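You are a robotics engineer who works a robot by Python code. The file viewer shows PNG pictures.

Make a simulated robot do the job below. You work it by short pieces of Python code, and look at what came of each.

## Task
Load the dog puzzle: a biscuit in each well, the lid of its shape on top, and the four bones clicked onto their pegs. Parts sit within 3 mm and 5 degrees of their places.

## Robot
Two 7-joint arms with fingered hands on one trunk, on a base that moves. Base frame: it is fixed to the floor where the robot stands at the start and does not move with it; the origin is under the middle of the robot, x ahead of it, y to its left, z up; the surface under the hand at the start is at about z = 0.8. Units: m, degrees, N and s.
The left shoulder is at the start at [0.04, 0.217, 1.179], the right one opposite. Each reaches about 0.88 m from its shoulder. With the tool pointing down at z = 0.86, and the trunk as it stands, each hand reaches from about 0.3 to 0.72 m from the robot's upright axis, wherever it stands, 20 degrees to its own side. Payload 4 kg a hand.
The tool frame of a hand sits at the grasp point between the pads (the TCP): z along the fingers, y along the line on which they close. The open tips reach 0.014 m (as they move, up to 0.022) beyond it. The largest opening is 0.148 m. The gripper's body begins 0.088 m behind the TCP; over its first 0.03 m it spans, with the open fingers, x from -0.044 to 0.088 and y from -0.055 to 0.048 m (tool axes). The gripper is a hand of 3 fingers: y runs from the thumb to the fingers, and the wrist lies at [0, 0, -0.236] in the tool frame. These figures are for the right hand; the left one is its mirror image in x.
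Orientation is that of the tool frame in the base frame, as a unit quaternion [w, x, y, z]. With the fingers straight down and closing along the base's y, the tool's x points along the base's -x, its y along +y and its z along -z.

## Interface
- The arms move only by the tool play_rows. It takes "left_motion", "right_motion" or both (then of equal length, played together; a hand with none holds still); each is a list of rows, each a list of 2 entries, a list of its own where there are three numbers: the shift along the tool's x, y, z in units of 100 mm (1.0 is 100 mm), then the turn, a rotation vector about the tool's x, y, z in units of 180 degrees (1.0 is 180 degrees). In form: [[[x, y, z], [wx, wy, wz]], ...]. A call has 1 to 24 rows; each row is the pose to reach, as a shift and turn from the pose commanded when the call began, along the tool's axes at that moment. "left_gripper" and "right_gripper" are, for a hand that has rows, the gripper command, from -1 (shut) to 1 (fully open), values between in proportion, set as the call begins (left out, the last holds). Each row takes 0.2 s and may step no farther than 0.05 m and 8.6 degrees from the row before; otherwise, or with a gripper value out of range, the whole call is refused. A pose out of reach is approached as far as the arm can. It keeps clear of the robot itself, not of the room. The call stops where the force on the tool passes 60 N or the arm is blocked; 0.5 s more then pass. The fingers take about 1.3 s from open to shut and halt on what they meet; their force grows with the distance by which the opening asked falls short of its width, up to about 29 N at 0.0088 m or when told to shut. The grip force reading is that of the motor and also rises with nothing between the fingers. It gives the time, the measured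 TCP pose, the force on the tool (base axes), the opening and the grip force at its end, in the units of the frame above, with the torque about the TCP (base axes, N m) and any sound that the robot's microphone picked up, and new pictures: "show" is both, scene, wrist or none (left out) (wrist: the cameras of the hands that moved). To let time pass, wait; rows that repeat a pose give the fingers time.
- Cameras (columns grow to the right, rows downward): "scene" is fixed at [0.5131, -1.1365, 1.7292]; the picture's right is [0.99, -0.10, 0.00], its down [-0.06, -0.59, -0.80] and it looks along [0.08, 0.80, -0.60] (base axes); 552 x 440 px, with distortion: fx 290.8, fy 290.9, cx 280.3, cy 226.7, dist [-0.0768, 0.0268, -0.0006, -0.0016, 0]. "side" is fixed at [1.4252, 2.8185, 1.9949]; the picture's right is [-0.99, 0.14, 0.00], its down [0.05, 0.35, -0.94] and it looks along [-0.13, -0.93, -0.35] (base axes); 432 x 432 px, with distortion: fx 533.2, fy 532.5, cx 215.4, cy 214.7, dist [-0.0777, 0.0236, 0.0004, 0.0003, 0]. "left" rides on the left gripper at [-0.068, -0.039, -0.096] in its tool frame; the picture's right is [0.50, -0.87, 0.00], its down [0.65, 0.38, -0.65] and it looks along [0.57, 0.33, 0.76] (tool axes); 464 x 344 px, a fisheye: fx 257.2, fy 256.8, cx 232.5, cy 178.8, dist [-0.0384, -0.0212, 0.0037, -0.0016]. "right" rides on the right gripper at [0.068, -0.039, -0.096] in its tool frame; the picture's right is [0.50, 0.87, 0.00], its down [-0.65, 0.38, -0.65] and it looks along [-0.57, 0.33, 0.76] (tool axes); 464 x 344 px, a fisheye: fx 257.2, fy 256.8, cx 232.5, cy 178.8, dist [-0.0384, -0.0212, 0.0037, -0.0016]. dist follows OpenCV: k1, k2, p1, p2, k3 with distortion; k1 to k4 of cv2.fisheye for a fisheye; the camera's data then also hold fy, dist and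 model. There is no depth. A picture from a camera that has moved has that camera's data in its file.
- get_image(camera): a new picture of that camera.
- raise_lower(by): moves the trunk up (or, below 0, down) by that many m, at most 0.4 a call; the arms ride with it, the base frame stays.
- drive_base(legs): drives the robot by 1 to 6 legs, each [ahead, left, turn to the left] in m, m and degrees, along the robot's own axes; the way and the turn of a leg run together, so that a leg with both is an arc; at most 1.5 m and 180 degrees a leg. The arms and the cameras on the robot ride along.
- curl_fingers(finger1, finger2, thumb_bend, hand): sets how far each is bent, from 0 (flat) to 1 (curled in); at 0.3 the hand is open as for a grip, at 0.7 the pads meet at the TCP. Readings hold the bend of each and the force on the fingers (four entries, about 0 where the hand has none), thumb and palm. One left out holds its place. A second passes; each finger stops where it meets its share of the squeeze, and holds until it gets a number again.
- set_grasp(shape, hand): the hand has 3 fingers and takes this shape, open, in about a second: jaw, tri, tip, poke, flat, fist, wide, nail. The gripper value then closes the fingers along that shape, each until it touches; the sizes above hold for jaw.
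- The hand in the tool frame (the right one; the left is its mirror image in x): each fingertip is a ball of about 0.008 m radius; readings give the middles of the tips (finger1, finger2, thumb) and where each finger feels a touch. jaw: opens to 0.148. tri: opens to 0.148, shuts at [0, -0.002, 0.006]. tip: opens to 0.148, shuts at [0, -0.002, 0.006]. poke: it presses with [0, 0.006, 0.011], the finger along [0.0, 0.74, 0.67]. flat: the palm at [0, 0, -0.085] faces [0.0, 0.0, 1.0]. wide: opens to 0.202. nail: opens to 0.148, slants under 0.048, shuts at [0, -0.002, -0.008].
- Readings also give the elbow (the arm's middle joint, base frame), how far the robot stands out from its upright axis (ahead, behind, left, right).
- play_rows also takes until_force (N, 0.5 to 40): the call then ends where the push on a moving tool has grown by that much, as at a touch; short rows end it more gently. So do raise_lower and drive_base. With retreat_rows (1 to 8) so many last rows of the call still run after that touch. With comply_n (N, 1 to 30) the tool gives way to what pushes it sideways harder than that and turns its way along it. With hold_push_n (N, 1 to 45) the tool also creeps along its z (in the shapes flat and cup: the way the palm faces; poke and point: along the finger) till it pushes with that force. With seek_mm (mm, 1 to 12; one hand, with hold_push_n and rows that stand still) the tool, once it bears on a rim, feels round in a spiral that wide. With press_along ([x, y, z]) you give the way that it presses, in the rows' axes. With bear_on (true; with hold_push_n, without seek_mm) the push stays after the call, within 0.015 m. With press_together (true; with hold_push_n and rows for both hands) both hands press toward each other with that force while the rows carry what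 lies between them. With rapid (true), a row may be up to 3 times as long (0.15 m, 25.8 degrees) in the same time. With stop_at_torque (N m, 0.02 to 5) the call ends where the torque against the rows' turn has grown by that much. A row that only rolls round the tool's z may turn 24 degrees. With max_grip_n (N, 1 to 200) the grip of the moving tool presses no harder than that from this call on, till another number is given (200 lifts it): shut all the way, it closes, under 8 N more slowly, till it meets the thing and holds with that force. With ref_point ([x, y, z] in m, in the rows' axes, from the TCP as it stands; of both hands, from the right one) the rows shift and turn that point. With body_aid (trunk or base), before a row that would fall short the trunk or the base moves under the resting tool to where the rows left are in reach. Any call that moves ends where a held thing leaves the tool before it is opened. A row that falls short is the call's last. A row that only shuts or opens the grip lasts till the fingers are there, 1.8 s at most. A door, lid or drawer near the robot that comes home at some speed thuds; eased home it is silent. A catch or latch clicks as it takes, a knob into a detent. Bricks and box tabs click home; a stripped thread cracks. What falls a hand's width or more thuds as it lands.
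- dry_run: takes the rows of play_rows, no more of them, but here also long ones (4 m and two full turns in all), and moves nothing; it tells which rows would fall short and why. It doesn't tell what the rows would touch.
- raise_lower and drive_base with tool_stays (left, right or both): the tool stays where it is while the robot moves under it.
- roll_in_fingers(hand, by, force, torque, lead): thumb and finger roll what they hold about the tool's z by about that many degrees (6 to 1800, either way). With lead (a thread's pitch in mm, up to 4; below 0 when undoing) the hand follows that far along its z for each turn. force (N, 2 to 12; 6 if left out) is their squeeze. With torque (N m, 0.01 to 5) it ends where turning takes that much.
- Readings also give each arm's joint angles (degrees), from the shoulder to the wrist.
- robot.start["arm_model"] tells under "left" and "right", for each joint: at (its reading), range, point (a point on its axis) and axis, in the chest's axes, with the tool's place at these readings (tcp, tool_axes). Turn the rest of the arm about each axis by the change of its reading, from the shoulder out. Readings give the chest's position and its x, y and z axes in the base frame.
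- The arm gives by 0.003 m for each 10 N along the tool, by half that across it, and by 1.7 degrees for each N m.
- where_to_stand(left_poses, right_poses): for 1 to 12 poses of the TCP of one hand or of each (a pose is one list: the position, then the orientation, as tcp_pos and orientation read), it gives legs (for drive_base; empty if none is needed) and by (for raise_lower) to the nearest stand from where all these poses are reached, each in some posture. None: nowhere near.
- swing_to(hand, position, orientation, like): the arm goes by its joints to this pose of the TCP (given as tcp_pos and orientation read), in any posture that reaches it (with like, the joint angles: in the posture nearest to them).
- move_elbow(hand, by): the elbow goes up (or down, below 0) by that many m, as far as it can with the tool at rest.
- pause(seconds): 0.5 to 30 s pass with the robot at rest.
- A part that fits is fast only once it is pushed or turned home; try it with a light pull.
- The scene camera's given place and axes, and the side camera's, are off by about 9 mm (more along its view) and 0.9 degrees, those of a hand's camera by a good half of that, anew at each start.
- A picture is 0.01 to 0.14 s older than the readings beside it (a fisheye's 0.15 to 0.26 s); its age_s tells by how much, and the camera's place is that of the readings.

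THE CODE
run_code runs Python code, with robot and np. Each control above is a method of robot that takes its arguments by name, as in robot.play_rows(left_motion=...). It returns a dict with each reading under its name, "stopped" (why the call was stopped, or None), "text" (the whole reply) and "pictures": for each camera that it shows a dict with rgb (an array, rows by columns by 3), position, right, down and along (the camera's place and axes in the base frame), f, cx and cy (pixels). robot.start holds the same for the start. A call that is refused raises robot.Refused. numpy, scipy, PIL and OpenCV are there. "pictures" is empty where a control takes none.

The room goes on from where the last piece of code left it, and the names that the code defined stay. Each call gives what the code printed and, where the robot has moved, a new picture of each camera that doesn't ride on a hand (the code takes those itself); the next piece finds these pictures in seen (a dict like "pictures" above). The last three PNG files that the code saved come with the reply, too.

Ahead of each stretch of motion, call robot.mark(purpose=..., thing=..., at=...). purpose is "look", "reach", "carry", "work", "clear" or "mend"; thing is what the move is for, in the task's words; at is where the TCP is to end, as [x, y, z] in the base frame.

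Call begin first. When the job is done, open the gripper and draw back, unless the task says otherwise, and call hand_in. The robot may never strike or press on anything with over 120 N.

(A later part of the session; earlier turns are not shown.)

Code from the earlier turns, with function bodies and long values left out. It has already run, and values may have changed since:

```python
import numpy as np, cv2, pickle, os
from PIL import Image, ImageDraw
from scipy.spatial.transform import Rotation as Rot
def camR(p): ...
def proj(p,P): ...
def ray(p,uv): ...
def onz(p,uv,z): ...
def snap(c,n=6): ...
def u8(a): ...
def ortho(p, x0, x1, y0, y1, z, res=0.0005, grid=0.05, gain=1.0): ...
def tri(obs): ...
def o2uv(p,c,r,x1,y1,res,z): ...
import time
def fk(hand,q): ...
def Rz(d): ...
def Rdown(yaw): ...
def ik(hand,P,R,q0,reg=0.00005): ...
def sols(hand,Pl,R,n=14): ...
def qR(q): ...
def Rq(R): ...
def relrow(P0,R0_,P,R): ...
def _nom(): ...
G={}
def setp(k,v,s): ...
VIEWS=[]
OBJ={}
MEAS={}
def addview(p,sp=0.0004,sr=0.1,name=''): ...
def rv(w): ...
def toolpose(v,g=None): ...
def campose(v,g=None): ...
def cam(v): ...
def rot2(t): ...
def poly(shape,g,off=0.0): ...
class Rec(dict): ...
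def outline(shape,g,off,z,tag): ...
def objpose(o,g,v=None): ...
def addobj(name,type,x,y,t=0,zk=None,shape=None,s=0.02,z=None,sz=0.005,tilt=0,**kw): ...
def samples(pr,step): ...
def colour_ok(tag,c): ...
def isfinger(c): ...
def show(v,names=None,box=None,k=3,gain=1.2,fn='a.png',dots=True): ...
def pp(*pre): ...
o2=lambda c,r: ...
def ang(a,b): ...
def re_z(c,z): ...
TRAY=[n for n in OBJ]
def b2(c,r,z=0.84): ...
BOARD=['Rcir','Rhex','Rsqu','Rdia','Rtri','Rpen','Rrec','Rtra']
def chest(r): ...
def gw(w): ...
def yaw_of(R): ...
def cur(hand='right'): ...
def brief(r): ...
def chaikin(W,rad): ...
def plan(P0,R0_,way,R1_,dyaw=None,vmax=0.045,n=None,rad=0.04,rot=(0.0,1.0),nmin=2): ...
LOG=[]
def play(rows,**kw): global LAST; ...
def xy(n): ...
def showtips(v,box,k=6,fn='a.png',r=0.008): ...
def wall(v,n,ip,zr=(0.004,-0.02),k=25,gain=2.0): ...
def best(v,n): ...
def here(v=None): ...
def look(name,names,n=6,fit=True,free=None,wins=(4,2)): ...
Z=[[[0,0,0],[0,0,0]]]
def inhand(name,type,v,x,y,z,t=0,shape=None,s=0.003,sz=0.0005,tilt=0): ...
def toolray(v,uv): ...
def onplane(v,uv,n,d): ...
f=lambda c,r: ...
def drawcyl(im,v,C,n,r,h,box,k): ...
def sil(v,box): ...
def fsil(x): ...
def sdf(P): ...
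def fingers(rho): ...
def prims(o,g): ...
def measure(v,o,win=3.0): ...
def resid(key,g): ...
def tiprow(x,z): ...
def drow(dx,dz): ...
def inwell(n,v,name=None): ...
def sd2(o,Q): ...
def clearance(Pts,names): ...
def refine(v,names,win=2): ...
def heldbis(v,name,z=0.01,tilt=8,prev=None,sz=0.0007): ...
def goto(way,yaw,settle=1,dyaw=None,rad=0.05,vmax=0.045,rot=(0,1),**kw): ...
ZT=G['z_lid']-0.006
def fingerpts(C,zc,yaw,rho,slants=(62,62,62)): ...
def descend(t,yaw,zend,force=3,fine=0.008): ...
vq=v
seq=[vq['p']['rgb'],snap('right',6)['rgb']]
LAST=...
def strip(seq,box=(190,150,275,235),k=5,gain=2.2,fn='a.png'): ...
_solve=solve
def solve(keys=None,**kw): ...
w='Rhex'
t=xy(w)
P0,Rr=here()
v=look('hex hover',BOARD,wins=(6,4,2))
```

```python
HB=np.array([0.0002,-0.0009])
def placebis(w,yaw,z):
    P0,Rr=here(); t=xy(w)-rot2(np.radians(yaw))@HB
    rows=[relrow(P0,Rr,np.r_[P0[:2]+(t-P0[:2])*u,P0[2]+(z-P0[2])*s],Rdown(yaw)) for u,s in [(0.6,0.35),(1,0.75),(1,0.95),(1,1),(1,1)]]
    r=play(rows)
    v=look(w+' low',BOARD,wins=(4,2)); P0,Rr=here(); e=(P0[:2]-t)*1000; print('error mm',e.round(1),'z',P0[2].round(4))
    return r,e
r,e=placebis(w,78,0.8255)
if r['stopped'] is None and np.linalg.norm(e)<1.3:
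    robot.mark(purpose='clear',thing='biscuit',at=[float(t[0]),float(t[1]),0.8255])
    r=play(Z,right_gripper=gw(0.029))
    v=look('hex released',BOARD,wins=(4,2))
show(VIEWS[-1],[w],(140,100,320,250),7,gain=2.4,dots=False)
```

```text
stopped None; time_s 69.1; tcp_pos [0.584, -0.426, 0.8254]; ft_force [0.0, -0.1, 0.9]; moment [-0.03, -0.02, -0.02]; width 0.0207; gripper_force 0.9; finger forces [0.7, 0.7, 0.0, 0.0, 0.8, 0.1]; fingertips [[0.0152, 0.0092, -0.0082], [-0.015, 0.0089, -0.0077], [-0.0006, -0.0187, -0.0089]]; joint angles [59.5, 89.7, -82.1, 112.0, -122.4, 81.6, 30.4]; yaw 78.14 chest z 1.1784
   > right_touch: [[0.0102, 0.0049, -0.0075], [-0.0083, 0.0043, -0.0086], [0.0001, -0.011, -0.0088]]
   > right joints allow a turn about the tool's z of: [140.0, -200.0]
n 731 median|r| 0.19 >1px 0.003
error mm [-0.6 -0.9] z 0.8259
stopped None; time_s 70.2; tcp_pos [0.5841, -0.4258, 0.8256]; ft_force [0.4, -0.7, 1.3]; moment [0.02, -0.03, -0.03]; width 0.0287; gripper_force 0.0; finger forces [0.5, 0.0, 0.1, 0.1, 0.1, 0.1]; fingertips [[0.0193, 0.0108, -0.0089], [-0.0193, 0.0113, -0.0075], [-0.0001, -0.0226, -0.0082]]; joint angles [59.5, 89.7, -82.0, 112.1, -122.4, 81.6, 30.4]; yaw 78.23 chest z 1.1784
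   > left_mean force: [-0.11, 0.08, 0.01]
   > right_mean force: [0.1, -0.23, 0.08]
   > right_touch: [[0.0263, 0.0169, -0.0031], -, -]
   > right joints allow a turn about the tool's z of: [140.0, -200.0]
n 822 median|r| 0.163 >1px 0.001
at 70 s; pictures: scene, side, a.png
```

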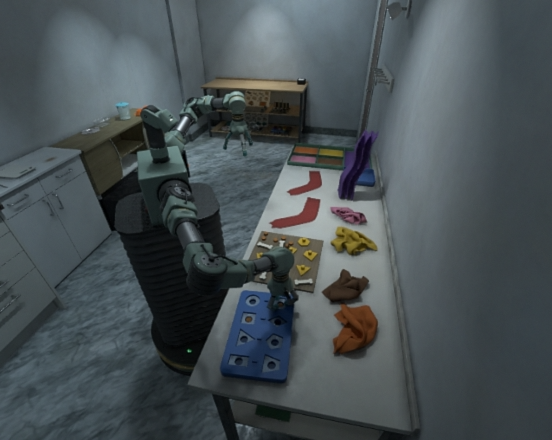

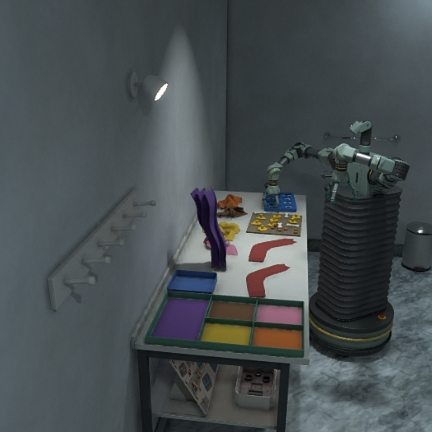

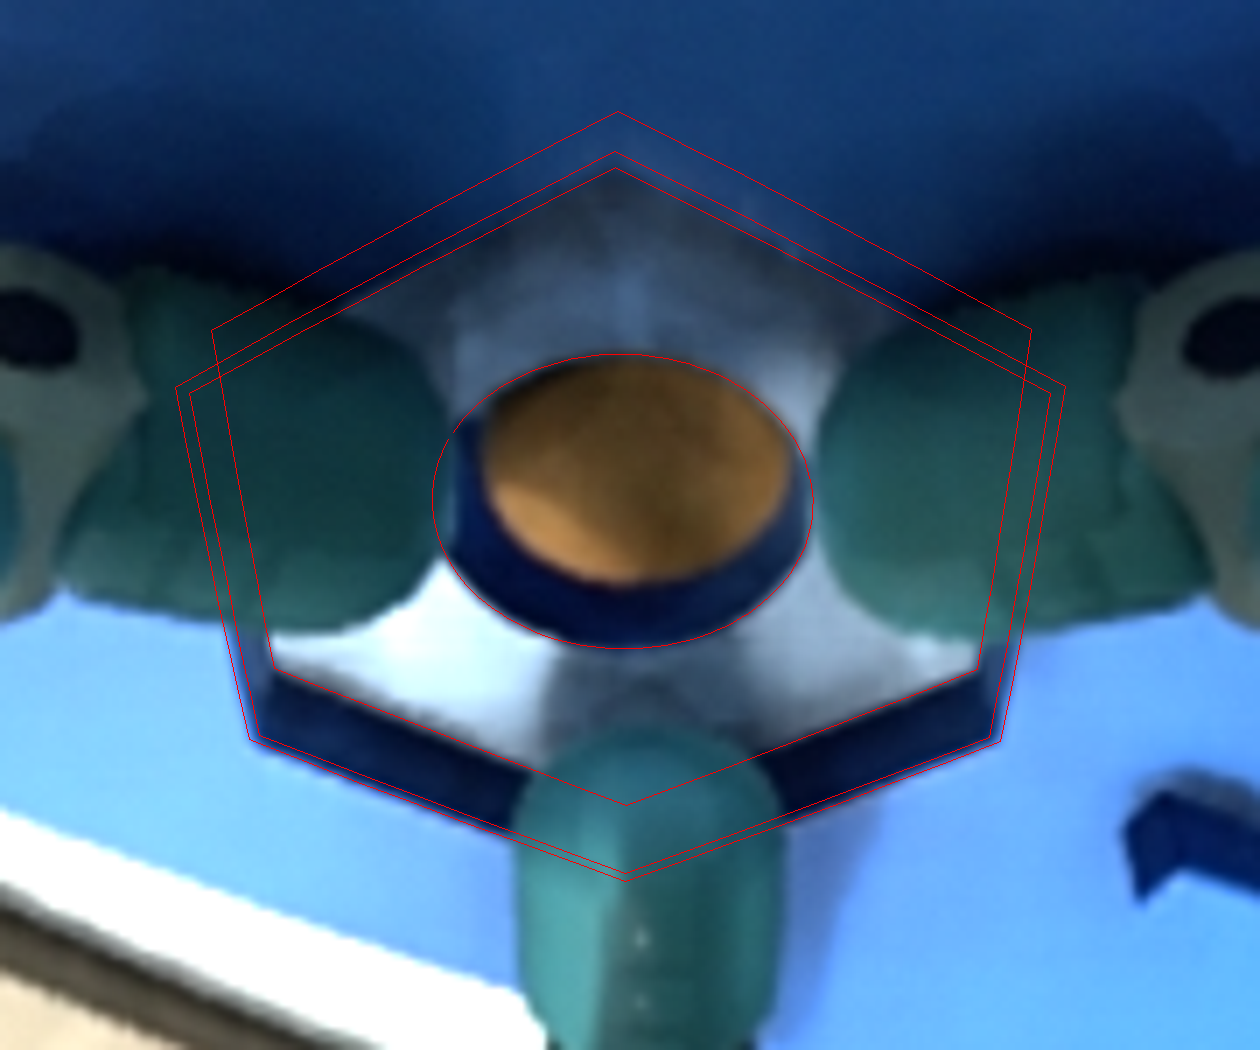

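```python
def refine_local(v,names,win=2,free=None):
    for n in names: measure(v,OBJ[n],win)
    solve([k for k in MEAS if k[1] in names],free=lambda u:u.startswith('v%d_'%v['id']) or u.split('.')[0] in names and '.' in u,it=3,verbose=False)
def via(P0,t,z):
    # bow the path away from the right shoulder where it would pass too near
    sh=np.array([0.229,-0.238]); a,b_=np.array(P0[:2]),np.array(t[:2]); s=np.clip((sh-a)@(b_-a)/((b_-a)@(b_-a)),0,1); c=a+(b_-a)*s; d=np.linalg.norm(c-sh)
    if 0.1<s<0.9 and d<0.31: return [np.r_[sh+(c-sh)/d*0.315,z]]
    return []
def travel(t,yaw,zend,z=0.853,**kw):
    P0,Rr=here(); t=np.array(t)
    way=[[P0[0],P0[1],z]] if P0[2]<z-0.004 else []
    way+=via(P0,t,z)+[[t[0],t[1],z]]+([[t[0],t[1],zend]] if zend<z-0.002 else [])
    kw.setdefault('rad',0.025); kw.setdefault('rot',(0.15,0.9))
    return goto(way,yaw,**kw)
def pickbis(b,yaw,opening=0.029):
    t=xy(b); robot.mark(purpose='reach',thing='biscuit',at=[float(t[0]),float(t[1]),0.809])
    r=travel(t,yaw,0.838,right_gripper=gw(opening))
    v=look(b+' hover',TRAY,wins=(6,4,2)); refine_local(v,TRAY); print(here()[0],xy(b))
    return v
def gripbis(b,yaw):
    r=descend(xy(b)-rot2(np.radians(yaw))@HB,yaw,0.806)
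    z=look(b+' touch',[n for n in TRAY if n!=b],wins=(6,4,2)); z=here()[0][2]; print('touch z',z)
    if z>0.8125: print('TOO HIGH'); return False
    r=play(Z*2,right_gripper=gw(0.0205),hold_push_n=3)
    TRAY.remove(b)
    v=look(b+' grip',TRAY,wins=(6,4,2)); print(here()[0])
    return min(np.array(r['right_finger forces'])[[0,1,4]])>0.5
v=pickbis('B6',44)
show(v,TRAY,gain=1.4)
```

```text
stopped None; time_s 74.4; tcp_pos [0.5538, 0.025, 0.8366]; ft_force [1.3, -0.1, 0.0]; moment [0.01, 0.01, -0.01]; width 0.0289; gripper_force 0.1; finger forces [0.1, 0.0, 0.0, 0.0, 0.0, 0.0]; fingertips [[0.0186, 0.0124, -0.008], [-0.0193, 0.0113, -0.0075], [-0.0001, -0.0226, -0.0082]]; joint angles [69.4, 24.1, -82.3, 109.3, -147.3, 117.0, 107.6]; yaw 44.31 chest z 1.1764
   > right joints allow a turn about the tool's z of: [80.0, -310.0]
n 531 median|r| 0.277 >1px 0.049
[0.55378911 0.02581535 0.83763145] [0.55375593 0.02418826]
at 74 s; pictures: scene, side, a.png
```

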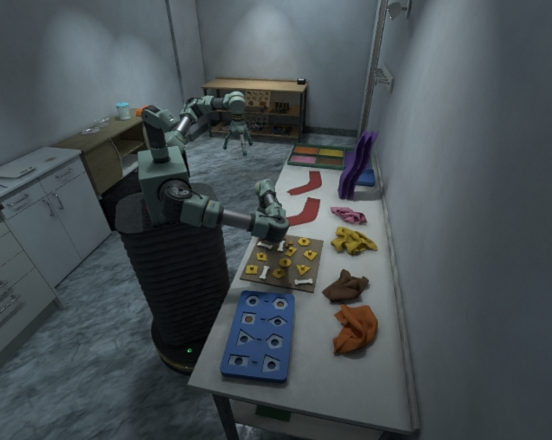

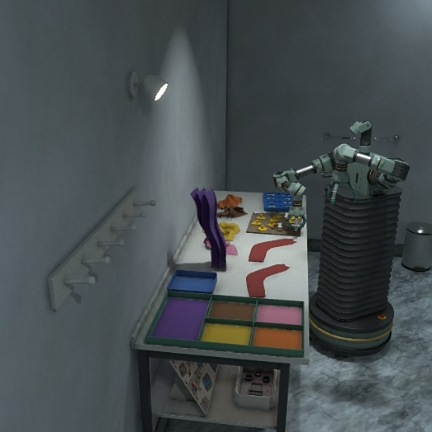

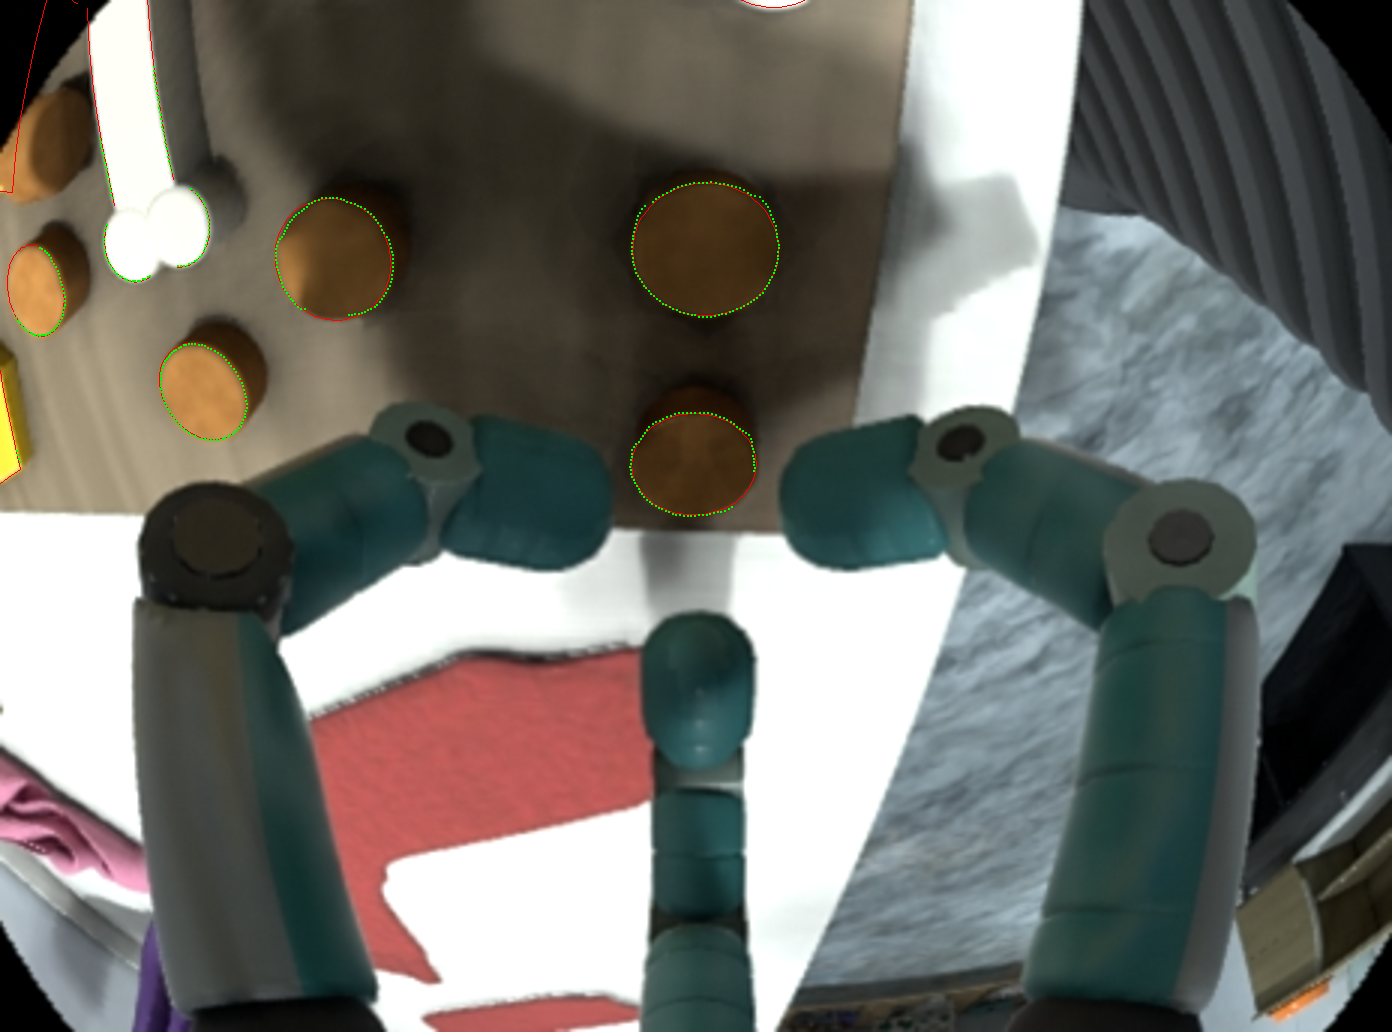

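```python
ok=gripbis('B6',44); print(ok)
strip([vq['p']['rgb'],VIEWS[-1]['p']['rgb']],k=7)
```

```text
stopped stopped in row 9 (right hand): the force on the tool changed by as much as was asked; the commanded pose now lies on the row's line, as far along as the tool got; time_s 76.8; tcp_pos [0.5519, 0.024, 0.8098]; ft_force [-0.9, -0.5, 1.6]; moment [0.03, 0.03, 0.0]; width 0.029; gripper_force 0.2; finger forces [1.0, 0.8, 0.0, 0.0, 0.0, 0.0]; fingertips [[0.0191, 0.0106, -0.0082], [-0.0193, 0.0113, -0.0075], [-0.0001, -0.0226, -0.0082]]; joint angles [68.5, 24.1, -86.1, 108.0, -146.9, 111.5, 110.4]; yaw 44.20 chest z 1.1763
   > right_touch: [[0.0163, 0.0099, 0.0012], [-0.0163, 0.0113, -0.0002], -]
   > right joints allow a turn about the tool's z of: [70.0, -310.0]
   > stopped in row 9 (right hand): the force on the tool changed by as much as was asked; the commanded pose now lies on the row's line, as far along as the tool got
n 346 median|r| 0.261 >1px 0.066
touch z 0.8099001534714673
stopped None; time_s 78.8; tcp_pos [0.5522, 0.0236, 0.8072]; ft_force [-0.4, -0.5, 3.3]; moment [0.01, -0.01, 0.01]; width 0.0231; gripper_force 8.8; finger forces [3.3, 4.1, 0.1, 0.0, 4.4, 0.0]; fingertips [[0.0143, 0.0073, -0.011], [-0.0135, 0.0076, -0.0099], [-0.0005, -0.018, -0.0106]]; joint angles [68.2, 24.0, -86.2, 108.0, -147.2, 111.3, 110.5]; yaw 44.16 chest z 1.1764
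   > left_mean force: [-0.06, 0.19, -0.08]
   > right_mean force: [0.07, 0.04, 2.9]
   > right_touch: [[0.0089, 0.0051, -0.0102], [-0.009, 0.0054, -0.01], [-0.0008, -0.0122, -0.0096]]
   > right joints allow a turn about the tool's z of: [70.0, -310.0]
n 329 median|r| 0.26 >1px 0.049
[0.55286951 0.02444655 0.80812555]
True
at 79 s; pictures: scene, side, a.png
```

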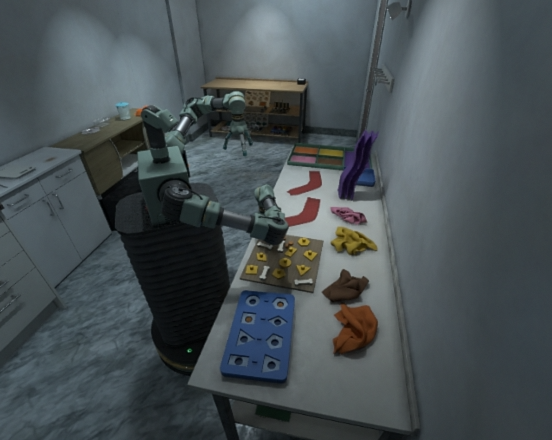

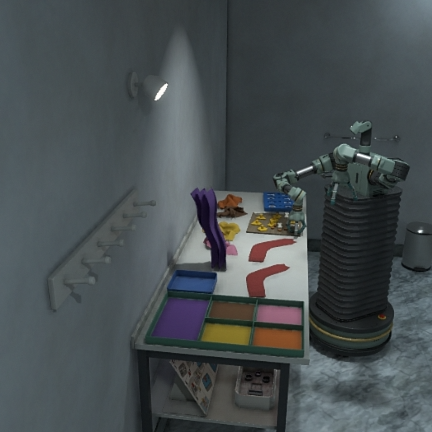

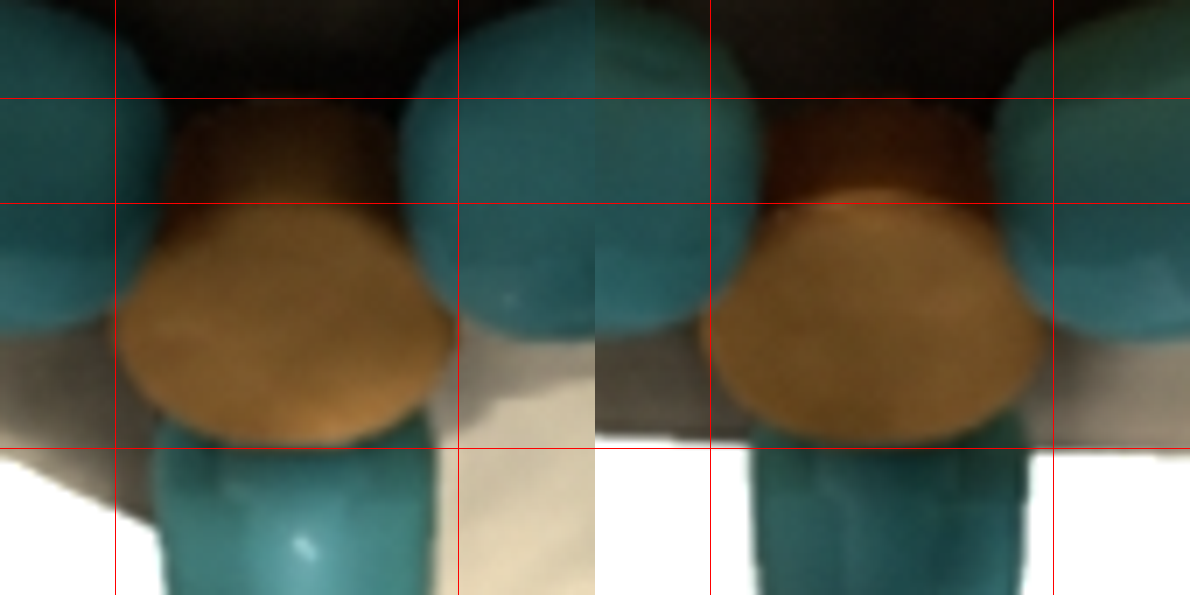

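```python
def carry(t,yaw,zend,z=0.853,extra=[],lift=(0.004,0.011,0.019,0.028),vmax=0.046,**kw):
    P0,Rr=here(); t=np.array(t)
    rows=[relrow(P0,Rr,P0+[0,0,d],Rr) for d in lift]; P1=P0+[0,0,lift[-1]]
    way=[[P0[0],P0[1],z]]+[np.r_[e,z] for e in extra]+via(extra[-1] if extra else P0,t,z)+[[t[0],t[1],z],[t[0],t[1],zend]]
    R1_=Rdown(yaw) if np.isscalar(yaw) else yaw
    for a,w_ in plan(P1,Rr,way,R1_,rad=0.025,vmax=vmax,rot=(0.05,0.9),dyaw=kw.pop('dyaw',None)):
        rows.append([list(map(float,np.array(a)+Rr.T@(P1-P0)/0.1)),w_])
    rows.append(rows[-1])
    assert len(rows)<=24,len(rows)
    tx=robot.dry_run(right_motion=rows)['text']; assert tx.startswith('every row is in reach'),tx
    return play(rows,**kw)
w='Rcir'; t=xy(w)
robot.mark(purpose='carry',thing='biscuit',at=[float(t[0]),float(t[1]),0.826])
r=carry(t-rot2(np.radians(40))@HB,40,0.836,extra=[(0.585,-0.12)])
v=look('cir hover',BOARD,wins=(6,4,2)); print(here()[0],t)
show(v,BOARD,gain=1.6)
```

```text
stopped None; time_s 83.4; tcp_pos [0.4772, -0.4047, 0.8309]; ft_force [-0.5, 1.1, -0.2]; moment [-0.01, 0.0, 0.01]; width 0.0209; gripper_force 2.9; finger forces [2.2, 3.1, 0.1, 0.1, 3.6, 0.1]; fingertips [[0.0154, 0.0092, -0.0083], [-0.0154, 0.0086, -0.0089], [0.0003, -0.0181, -0.0086]]; joint angles [54.0, 100.1, -85.6, 134.0, -129.4, 74.8, 85.4]; yaw 39.99 chest z 1.1761
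   > right_touch: [[0.0091, 0.0049, -0.0087], [-0.0106, 0.005, -0.0088], [-0.0007, -0.0119, -0.0093]]
   > right joints allow a turn about the tool's z of: [90.0, -260.0]
n 672 median|r| 0.294 >1px 0.042
[ 0.47787743 -0.40448434  0.83064625] [ 0.48005288 -0.40332971]
at 83 s; pictures: scene, side, a.png
```

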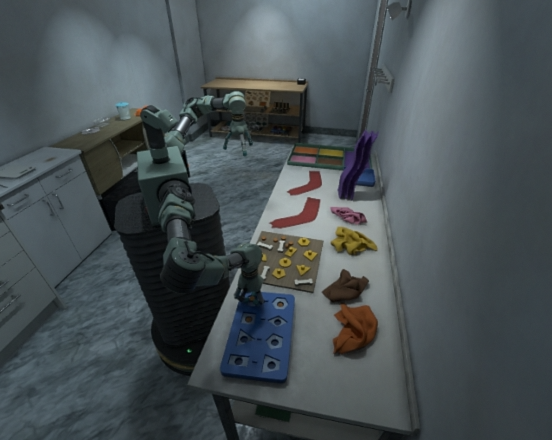

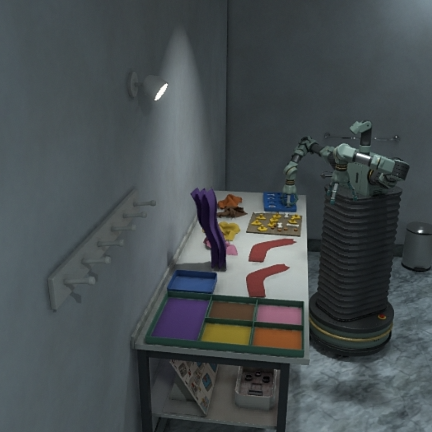

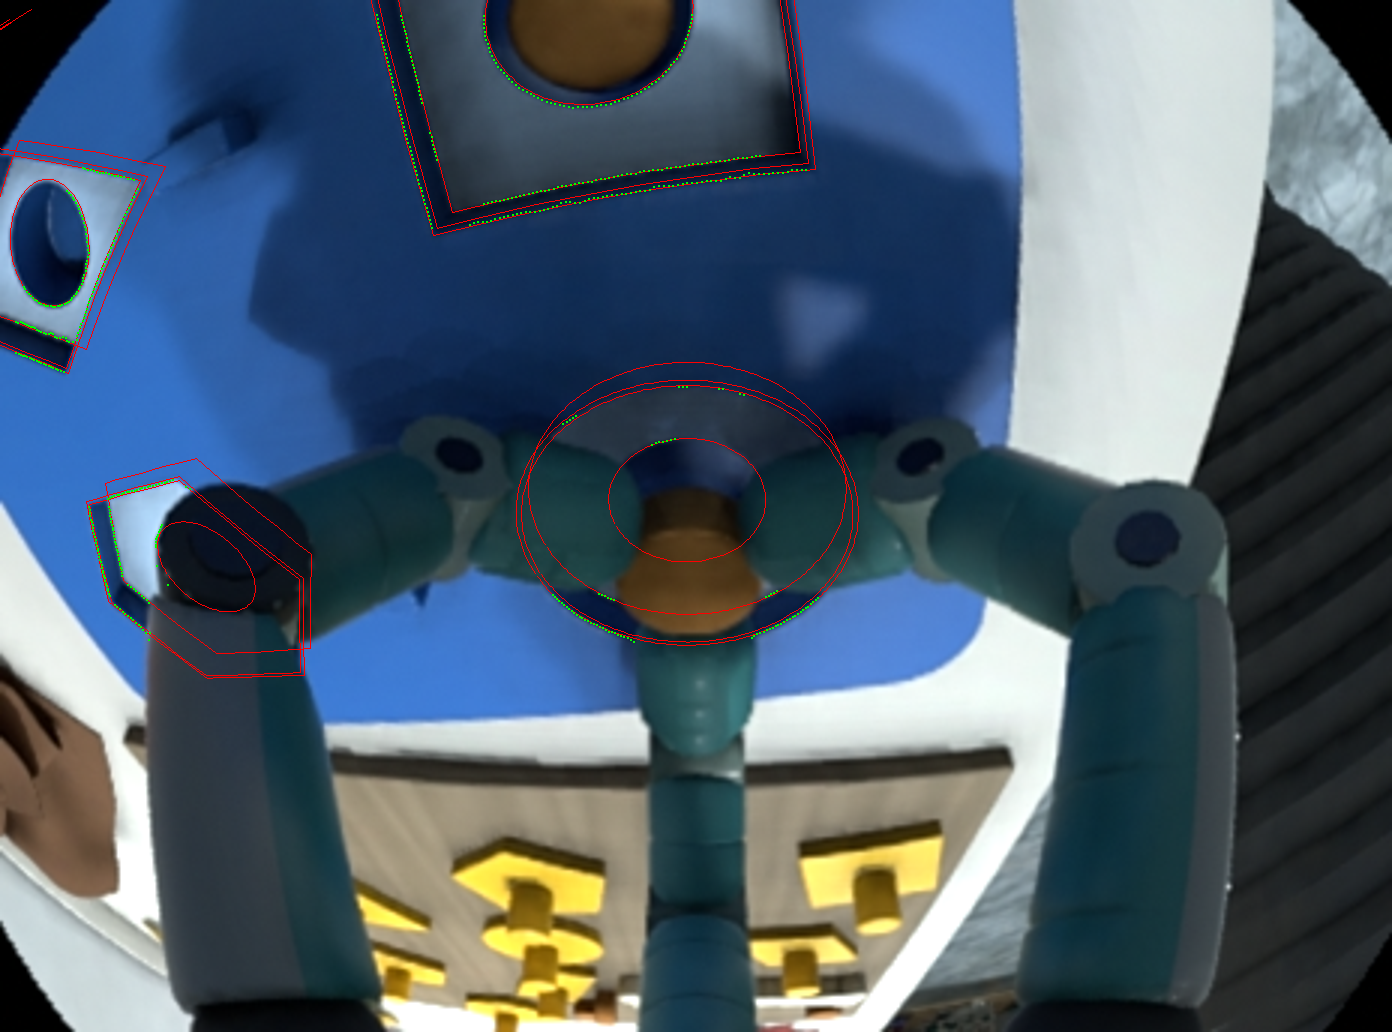

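```python
import re
def _tips(row):
    tx=robot.dry_run(right_motion=[row])['text']; m=re.search(r'base frame\): (\[\[.*?\]\])',tx); return np.array(eval(m.group(1))).mean(0)
def cmdR():
    a=[_tips([[s*18.0*(k==0),s*18.0*(k==1),0],[0,0,0]]) for k in (0,1) for s in (1,-1)]
    x=a[0]-a[1]; y=a[2]-a[3]; M=np.stack([x,y,np.cross(x,y)/3.6],1)/3.6; u,_,vt=np.linalg.svd(M); return u@vt
Rc=cmdR(); print('cmd vs actual deg',np.degrees(Rot.from_matrix(Rc@here()[1].T).as_rotvec()).round(2))
def play(rows,**kw):
    global LAST
    M=cmdR().T@here()[1]
    rows=[[list(map(float,M@np.array(a,float))),list(map(float,M@np.array(w_,float)))] for a,w_ in rows]
    r=robot.play_rows(right_motion=rows,**kw); LAST=r; LOG.append(r); brief(r); return r
_n=[0]
def held_offset(v):
    _n[0]+=1; nm='HB%d'%_n[0]; heldbis(v,nm,z=0.012,tilt=1.5,sz=0.0005); MEAS.pop((v['id'],nm),None)
    return np.array([G[nm+'.x'],G[nm+'.y']]),nm
refine(v,BOARD)
hb,nm=held_offset(v); print(here()[0])
show(v,[nm,w],(160,130,310,260),8,gain=2.2)
```

```text
Traceback (most recent call last):
  File "code64", line 8, in <module>
    Rc=cmdR(); print('cmd vs actual deg',np.degrees(Rot.from_matrix(Rc@here()[1].T).as_rotvec()).round(2))
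  File "code64", line 6, in cmdR
    a=[_tips([[s*18.0*(k==0),s*18.0*(k==1),0],[0,0,0]]) for k in (0,1) for s in (1,-1)]
       ~~~~~^^^^^^^^^^^^^^^^^^^^^^^^^^^^^^^^^^^^^^^^^^^
  File "code64", line 4, in _tips
    tx=robot.dry_run(right_motion=[row])['text']; m=re.search(r'base frame\): (\[\[.*?\]\])',tx); return np.array(eval(m.group(1))).mean(0)
       ~~~~~~~~~~~~~^^^^^^^^^^^^^^^^^^^^
Refused: 18.0 is not a number from -15 to 15
at 83 s; pictures: none, as the robot has not moved
```

```python
def cmdR():
    a=[_tips([[s*14.0*(k==0),s*14.0*(k==1),0],[0,0,0]]) for k in (0,1) for s in (1,-1)]
    x=a[0]-a[1]; y=a[2]-a[3]; M=np.stack([x,y,np.cross(x,y)/2.8],1)/2.8; u,_,vt=np.linalg.svd(M); return u@vt
t0=time.time(); Rc=cmdR(); print(time.time()-t0,'cmd vs actual deg',np.degrees(Rot.from_matrix(Rc@here()[1].T).as_rotvec()).round(2))
def play(rows,**kw):
    global LAST
    M=cmdR().T@here()[1]
    rows=[[list(map(float,M@np.array(a,float))),list(map(float,M@np.array(w_,float)))] for a,w_ in rows]
    r=robot.play_rows(right_motion=rows,**kw); LAST=r; LOG.append(r); brief(r); return r
_n=[0]
def held_offset(v):
    _n[0]+=1; nm='HB%d'%_n[0]; heldbis(v,nm,z=0.012,tilt=1.5,sz=0.0005); MEAS.pop((v['id'],nm),None)
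    return np.array([G[nm+'.x'],G[nm+'.y']]),nm
refine(v,BOARD)
hb,nm=held_offset(v); print(here()[0])
show(v,[nm,w],(160,130,310,260),8,gain=2.2)
```

```text
4.702100515365601 cmd vs actual deg [ 0.38 -0.53 -0.14]
n 31530 median|r| 0.126 >1px 0.014
HB1.x=0.58(0.34)  HB1.y=-0.91(0.21)  HB1.t=-0.00(0.06)  HB1.z=12.00(0.37)  HB1.rx=0.46(0.74)  HB1.ry=-0.81(0.70)  
[ 0.47791639 -0.40463187  0.83041661]
at 83 s; pictures: scene, side, a.png
```

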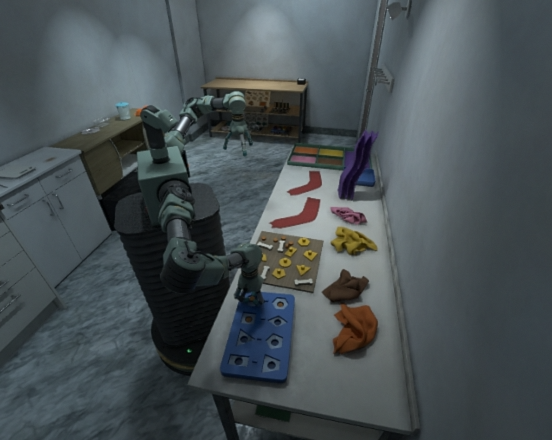

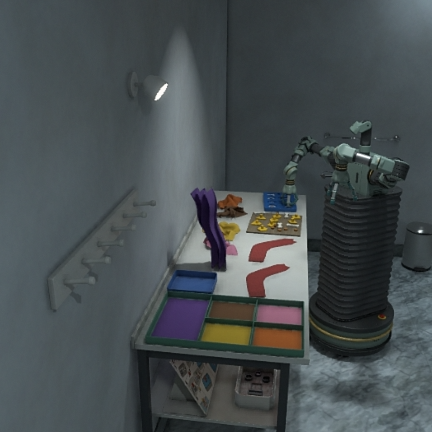

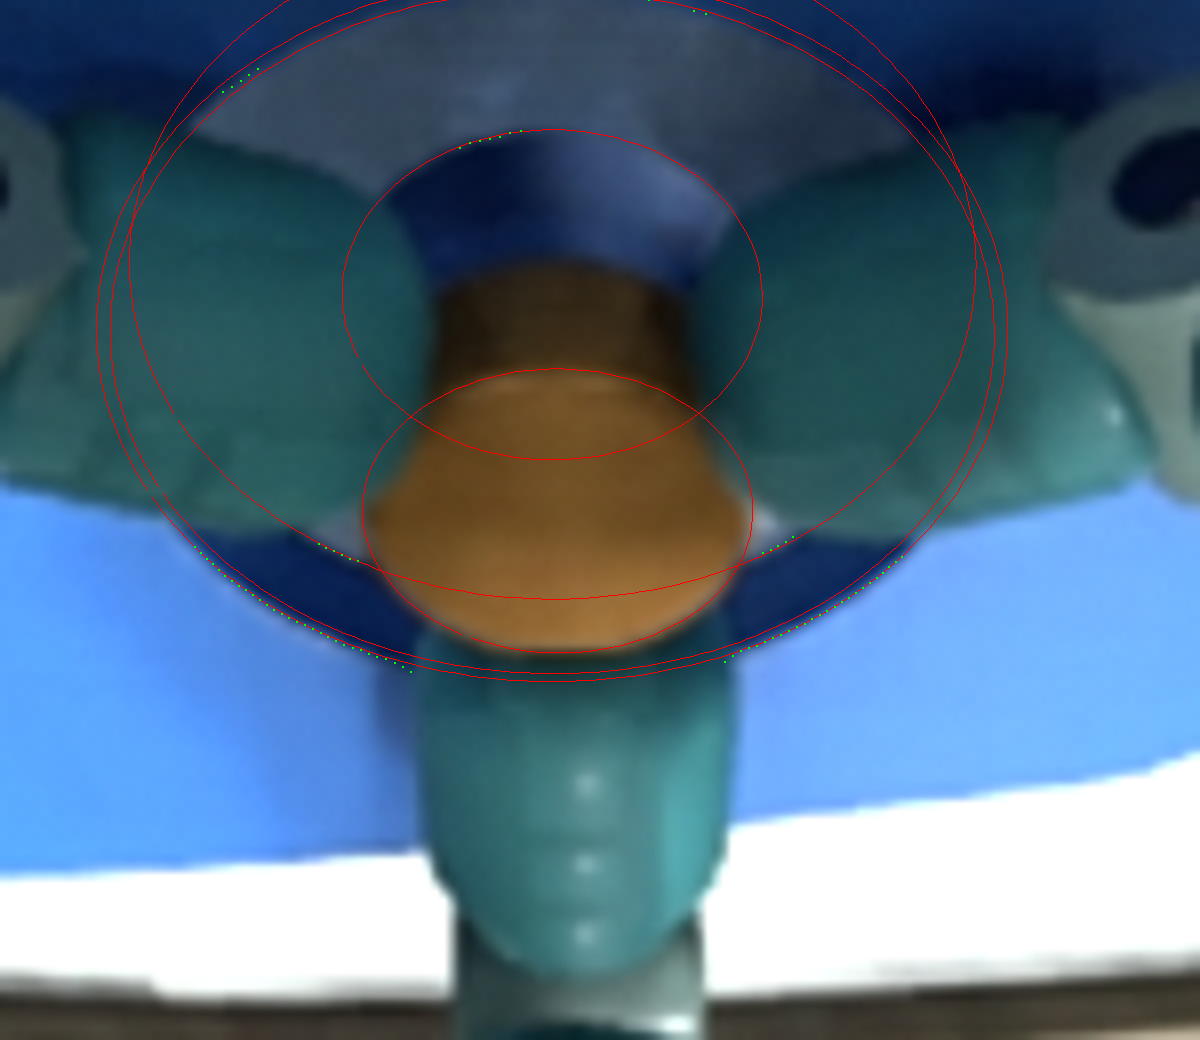

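```python
def placebis(w,yaw,z,hb):
    P0,Rr=here(); t=xy(w)-rot2(np.radians(yaw))@hb
    rows=[relrow(P0,Rr,np.r_[P0[:2]+(t-P0[:2])*u,P0[2]+(z-P0[2])*s],Rdown(yaw)) for u,s in [(0.6,0.3),(1,0.7),(1,0.95),(1,1),(1,1)]]
    r=play(rows)
    v=look(w+' low',BOARD,wins=(4,2)); P0,Rr=here(); hb,nm=held_offset(v)
    e=(P0[:2]+rot2(np.radians(yaw_of(Rr)))@hb-xy(w))*1000; print('error mm',e.round(1),'z',P0[2].round(4))
    if r['stopped'] is None and np.linalg.norm(e)<1.4:
        robot.mark(purpose='clear',thing='biscuit',at=[float(t[0]),float(t[1]),z])
        r=play(Z,right_gripper=gw(0.029))
        v=look(w+' released',BOARD,wins=(4,2)); inwell(w,v)
        done=True
    else: done=False
    show(VIEWS[-1],[w],(140,100,320,250),5,gain=2.4,dots=False)
    return done
print(placebis(w,40,0.826,hb))
```

```text
stopped None; time_s 85.3; tcp_pos [0.4792, -0.4025, 0.8258]; ft_force [0.8, -0.1, 0.2]; moment [-0.03, -0.05, -0.03]; width 0.0209; gripper_force 3.2; finger forces [1.4, 2.0, 0.0, 0.0, 2.0, 0.1]; fingertips [[0.0154, 0.0092, -0.0083], [-0.0154, 0.0086, -0.0089], [0.0003, -0.0181, -0.0086]]; joint angles [53.7, 99.4, -86.2, 134.0, -130.5, 74.1, 86.7]; yaw 39.99 chest z 1.176
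   > right_touch: [[0.009, 0.0047, -0.0089], [-0.01, 0.0049, -0.0095], [-0.0001, -0.0126, -0.0091]]
   > right joints allow a turn about the tool's z of: [90.0, -260.0]
n 700 median|r| 0.25 >1px 0.024
HB2.x=0.42(0.37)  HB2.y=-0.56(0.22)  HB2.t=0.00(0.06)  HB2.z=11.43(0.41)  HB2.rx=1.15(0.76)  HB2.ry=-0.24(0.74)  
error mm [-0.3 -0.1] z 0.8263
stopped None; time_s 86.4; tcp_pos [0.4792, -0.4024, 0.8258]; ft_force [0.8, 0.6, 0.5]; moment [-0.01, 0.0, 0.02]; width 0.0283; gripper_force 0.2; finger forces [0.3, 0.1, 0.0, 0.0, 0.0, 0.0]; fingertips [[0.0195, 0.0111, -0.008], [-0.0192, 0.0111, -0.0077], [0.0002, -0.0232, -0.0081]]; joint angles [53.7, 99.4, -86.2, 134.0, -130.5, 74.1, 86.7]; yaw 39.99 chest z 1.1761
   > left_mean force: [-0.15, 0.07, 0.01]
   > right_mean force: [0.07, 0.16, 0.06]
   > right_touch: [[0.0239, 0.0134, -0.0019], -, -]
   > right joints allow a turn about the tool's z of: [90.0, -260.0]
n 751 median|r| 0.207 >1px 0.013
Wcir offset mm [1.3 1.6] top below floor 3.1 tilt [-0.9 -1. ]
True
at 86 s; pictures: scene, side, a.png
```

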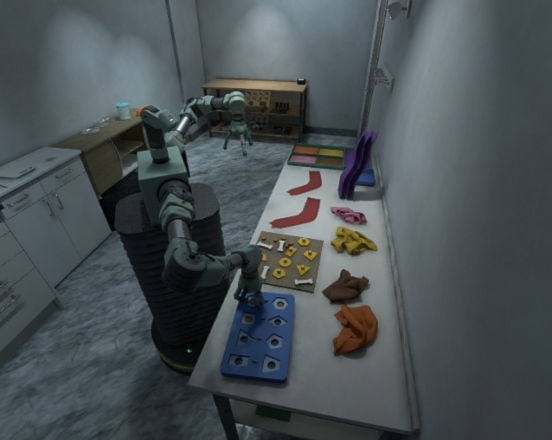

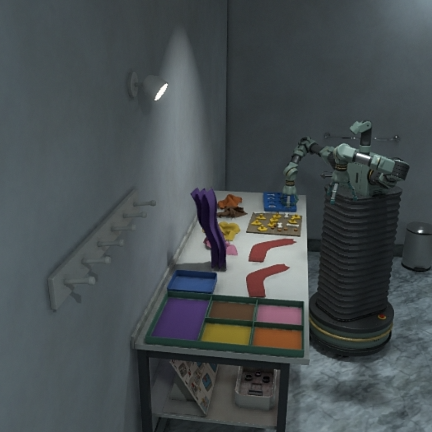

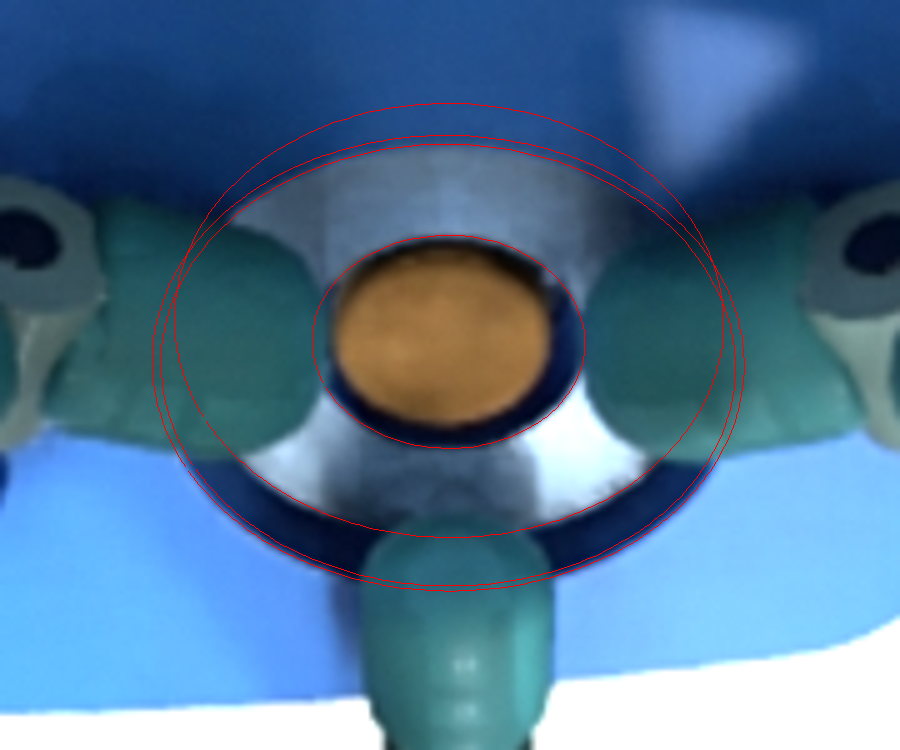

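```python
def fingerpts(C,zc,yaw,rho,slants=(68,68,68)):
    out=[]
    for a,sl in zip((150,30,270),slants):
        e=np.array([np.cos(np.radians(a+yaw)),np.sin(np.radians(a+yaw)),0]); tip=np.r_[C,zc]+e*rho
        d=e*np.sin(np.radians(sl))+[0,0,np.cos(np.radians(sl))]; J=tip+0.022*d
        out+=[tip+np.linspace(0.002,0.022,8)[:,None]*d,J+np.linspace(0,1,6)[:,None]*(e*0.016+[0,0,0.029])]
    return np.concatenate(out)
def bestyaw(b_,extra=['S4'],rho=0.0225):
    ys=np.arange(20,140,2); cl=[clearance(fingerpts(xy(b_),ZT+0.0075,y,rho),[n for n in TRAY+extra if n!=b_]) for y in ys]
    print(b_,xy(b_).round(3),round(max(cl)*1000,1),ys[int(np.argmax(cl))],[int(y) for y,c_ in zip(ys,cl) if c_>0.001]); return int(ys[int(np.argmax(cl))])
for b_ in [n for n in TRAY if n[0]=='B']: bestyaw(b_)
v=pickbis('B5',36)
ok=gripbis('B5',36); print(ok)
strip([vq['p']['rgb'],VIEWS[-1]['p']['rgb']],k=6)
```

```text
B1 [ 0.67  -0.063] -6.1 108 []
B2 [ 0.638 -0.022] -2.3 20 []
B3 [ 0.597 -0.033] -1.7 132 []
B5 [ 0.54  -0.014] 15.1 34 [20, 22, 24, 26, 28, 30, 32, 34, 36, 38, 40, 42, 44, 46, 48, 50, 52, 54, 56, 58, 130, 132, 134, 136, 138]
stopped None; time_s 90.2; tcp_pos [0.5402, -0.0122, 0.839]; ft_force [0.2, -0.5, 0.0]; moment [0.02, -0.04, -0.01]; width 0.0284; gripper_force 0.1; finger forces [0.1, 0.0, 0.1, 0.0, 0.0, 0.0]; fingertips [[0.0195, 0.0111, -0.008], [-0.0192, 0.0111, -0.0077], [0.0002, -0.0232, -0.0081]]; joint angles [69.1, 30.1, -82.8, 117.6, -146.9, 116.2, 118.6]; yaw 36.00 chest z 1.1765
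   > right joints allow a turn about the tool's z of: [70.0, -320.0]
n 547 median|r| 0.142 >1px 0.007
[ 0.53984339 -0.01153364  0.83919229] [ 0.54046051 -0.01379748]
stopped stopped in row 10 (right hand): the force on the tool changed by as much as was asked; the commanded pose now lies on the row's line, as far along as the tool got; time_s 92.6; tcp_pos [0.5406, -0.0131, 0.8088]; ft_force [0.5, 0.7, 2.2]; moment [0.01, 0.01, 0.03]; width 0.0293; gripper_force 0.1; finger forces [0.1, 1.1, 0.1, 0.1, 0.8, 0.0]; fingertips [[0.0195, 0.0111, -0.008], [-0.0192, 0.0111, -0.0077], [0.0002, -0.0232, -0.0081]]; joint angles [66.1, 29.8, -84.3, 115.6, -149.2, 113.8, 118.9]; yaw 35.53 chest z 1.1765
   > right_touch: [-, [-0.0165, 0.01, 0.0005], [0.0004, -0.022, -0.0002]]
   > right joints allow a turn about the tool's z of: [60.0, -330.0]
   > stopped in row 10 (right hand): the force on the tool changed by as much as was asked; the commanded pose now lies on the row's line, as far along as the tool got
n 378 median|r| 0.145 >1px 0.024
touch z 0.808809809347482
stopped None; time_s 94.4; tcp_pos [0.5392, -0.0145, 0.8078]; ft_force [-0.7, 1.0, 3.3]; moment [-0.02, 0.0, -0.01]; width 0.023; gripper_force 8.0; finger forces [4.3, 3.6, 0.1, 0.0, 5.1, 0.0]; fingertips [[0.0147, 0.0092, -0.0096], [-0.0145, 0.0095, -0.0094], [-0.0005, -0.0177, -0.0096]]; joint angles [65.9, 29.9, -84.4, 115.4, -149.3, 113.6, 118.8]; yaw 35.53 chest z 1.1765
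   > left_mean force: [-0.3, 0.22, -0.1]
   > right_mean force: [-0.27, 0.43, 3.9]
   > right_touch: [[0.0097, 0.0053, -0.0094], [-0.0094, 0.0057, -0.0102], [0.0002, -0.0128, -0.009]]
   > right joints allow a turn about the tool's z of: [60.0, -330.0]
n 381 median|r| 0.149 >1px 0.013
[ 0.54012087 -0.01435599  0.80722179]
True
at 94 s; pictures: scene, side, a.png
```

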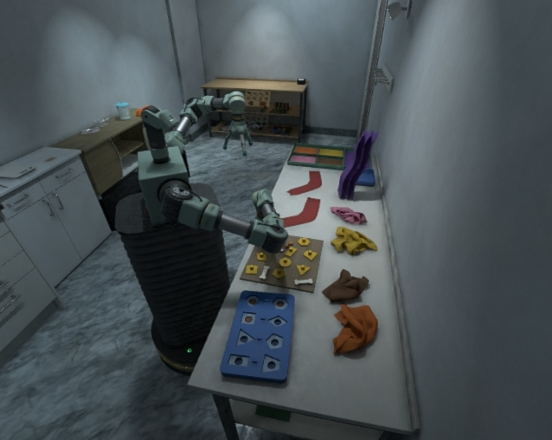

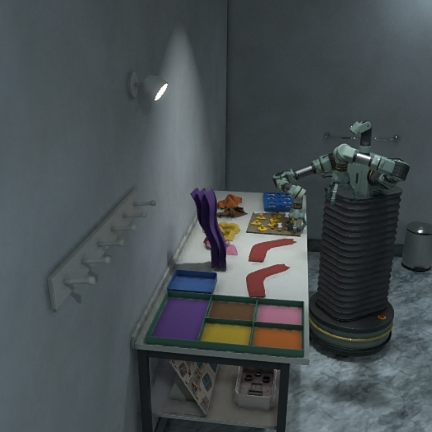

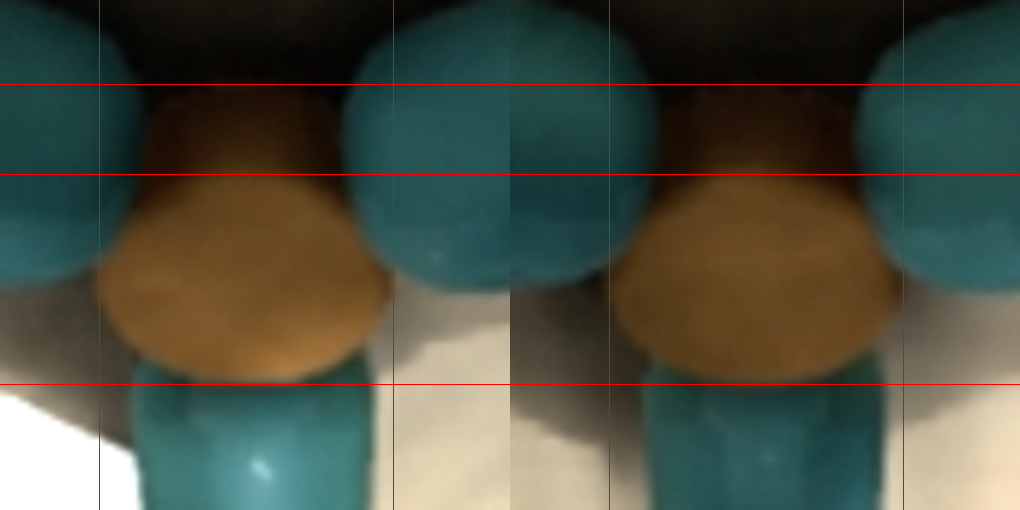

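```python
def plan(P0,R0_,way,R1_,dyaw=None,vmax=0.045,n=None,rad=0.04,rot=(0.0,1.0),nmin=2):
    C=chaikin([P0]+list(way),rad); s=np.r_[0,np.cumsum(np.linalg.norm(np.diff(C,axis=0),axis=1))]; L=max(s[-1],1e-9)
    if dyaw is None: dyaw=(yaw_of(R1_)-yaw_of(R0_)+180)%360-180
    rest=Rot.from_matrix((Rz(dyaw)@R0_).T@R1_).as_rotvec()
    def prof(t,a):
        t=np.clip(t,0,1); return np.where(t<a,t*t/(2*a*(1-a)),np.where(t>1-a,1-(1-t)**2/(2*a*(1-a)),(t-a/2)/(1-a)))
    for N in ([n] if n else range(nmin,60)):
        t=np.arange(N+1)/N; u=prof(t,min(0.4,3.5/N)); w=prof((t-rot[0])/(rot[1]-rot[0]),0.15)
        if n or (np.diff(u).max()*L<=vmax and np.diff(w).max()*np.hypot(dyaw,np.degrees(np.linalg.norm(rest)))<=8.4): break
    Ps=np.stack([np.interp(u*L,s,C[:,k]) for k in range(3)],1)
    return [relrow(P0,R0_,Ps[i],Rz(dyaw*w[i])@R0_@rv(rest*w[i])) for i in range(1,N+1)]
def deliver(w,yaw,z,extra=[]):
    t=xy(w); robot.mark(purpose='carry',thing='biscuit',at=[float(t[0]),float(t[1]),z])
    r=carry(t-rot2(np.radians(yaw))@HB,yaw,0.838,extra=extra)
    if r['stopped']: return False
    v=look(w+' hover',BOARD,wins=(6,4,2)); refine_local(v,BOARD); hb,nm=held_offset(v); print(here()[0],xy(w))
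    if np.linalg.norm(hb-HB)>0.002: print('odd grip'); show(v,[nm,w],(160,130,310,260),8,gain=2.2); return False
    return placebis(w,yaw,z,hb)
print(deliver('Rtri',36,0.8278,extra=[(0.565,-0.15)]))
```

```text
stopped None; time_s 100.0; tcp_pos [0.4473, -0.563, 0.838]; ft_force [-0.3, 0.0, -1.0]; moment [0.01, 0.03, 0.01]; width 0.0212; gripper_force 2.3; finger forces [1.4, 1.1, 0.1, 0.0, 1.4, 0.0]; fingertips [[0.0148, 0.008, -0.0091], [-0.0149, 0.0078, -0.0088], [0.0004, -0.0178, -0.0076]]; joint angles [57.1, 115.8, -95.5, 115.0, -108.1, 60.9, 54.4]; yaw 36.11 chest z 1.1758
   > right_touch: [[0.0103, 0.005, -0.0089], [-0.0098, 0.0054, -0.0087], [0.0014, -0.0121, -0.0096]]
   > right joints allow a turn about the tool's z of: [160.0, -230.0]
n 1107 median|r| 0.15 >1px 0.007
HB3.x=-0.07(0.32)  HB3.y=-0.78(0.19)  HB3.t=-0.00(0.06)  HB3.z=11.84(0.35)  HB3.rx=0.63(0.68)  HB3.ry=-0.88(0.68)  
[ 0.44722606 -0.56302766  0.83800845] [ 0.44719153 -0.56344266]
stopped None; time_s 101.4; tcp_pos [0.4454, -0.5622, 0.8277]; ft_force [0.4, -0.1, 0.6]; moment [-0.02, 0.0, 0.0]; width 0.0206; gripper_force 0.2; finger forces [1.0, 0.3, 0.0, 0.1, 1.0, 0.0]; fingertips [[0.0172, 0.0095, -0.0079], [-0.0162, 0.0087, -0.0075], [0.0004, -0.0178, -0.0076]]; joint angles [57.5, 115.0, -97.6, 114.8, -108.9, 58.6, 56.6]; yaw 35.64 chest z 1.1759
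   > right_touch: [[0.0106, 0.0066, -0.0066], [-0.0085, 0.0059, -0.0079], [0.0012, -0.0109, -0.0075]]
   > right joints allow a turn about the tool's z of: [120.0, -230.0]
n 1074 median|r| 0.148 >1px 0.02
HB4.x=-0.21(0.33)  HB4.y=-0.43(0.19)  HB4.t=0.00(0.06)  HB4.z=11.52(0.37)  HB4.rx=-0.17(0.64)  HB4.ry=-1.40(0.67)  
error mm [-0.7  1.2] z 0.8273
stopped None; time_s 102.4; tcp_pos [0.4454, -0.5626, 0.8281]; ft_force [-0.3, -0.5, -0.1]; moment [-0.01, -0.01, 0.01]; width 0.0285; gripper_force 0.1; finger forces [0.3, 0.0, 0.0, 0.0, 0.0, 0.0]; fingertips [[0.0191, 0.011, -0.0074], [-0.0185, 0.0108, -0.0072], [0.0007, -0.0239, -0.0082]]; joint angles [57.5, 115.1, -97.5, 114.8, -108.8, 58.6, 56.5]; yaw 35.64 chest z 1.1758
   > left_mean force: [0.07, -0.13, -0.19]
   > right_mean force: [-0.06, -0.02, 0.2]
   > right joints allow a turn about the tool's z of: [120.0, -230.0]
n 1237 median|r| 0.145 >1px 0.009
Wtri offset mm [1.8 1.7] top below floor 3.2 tilt [-0.2 -1. ]
True
at 102 s; pictures: scene, side, a.png
```

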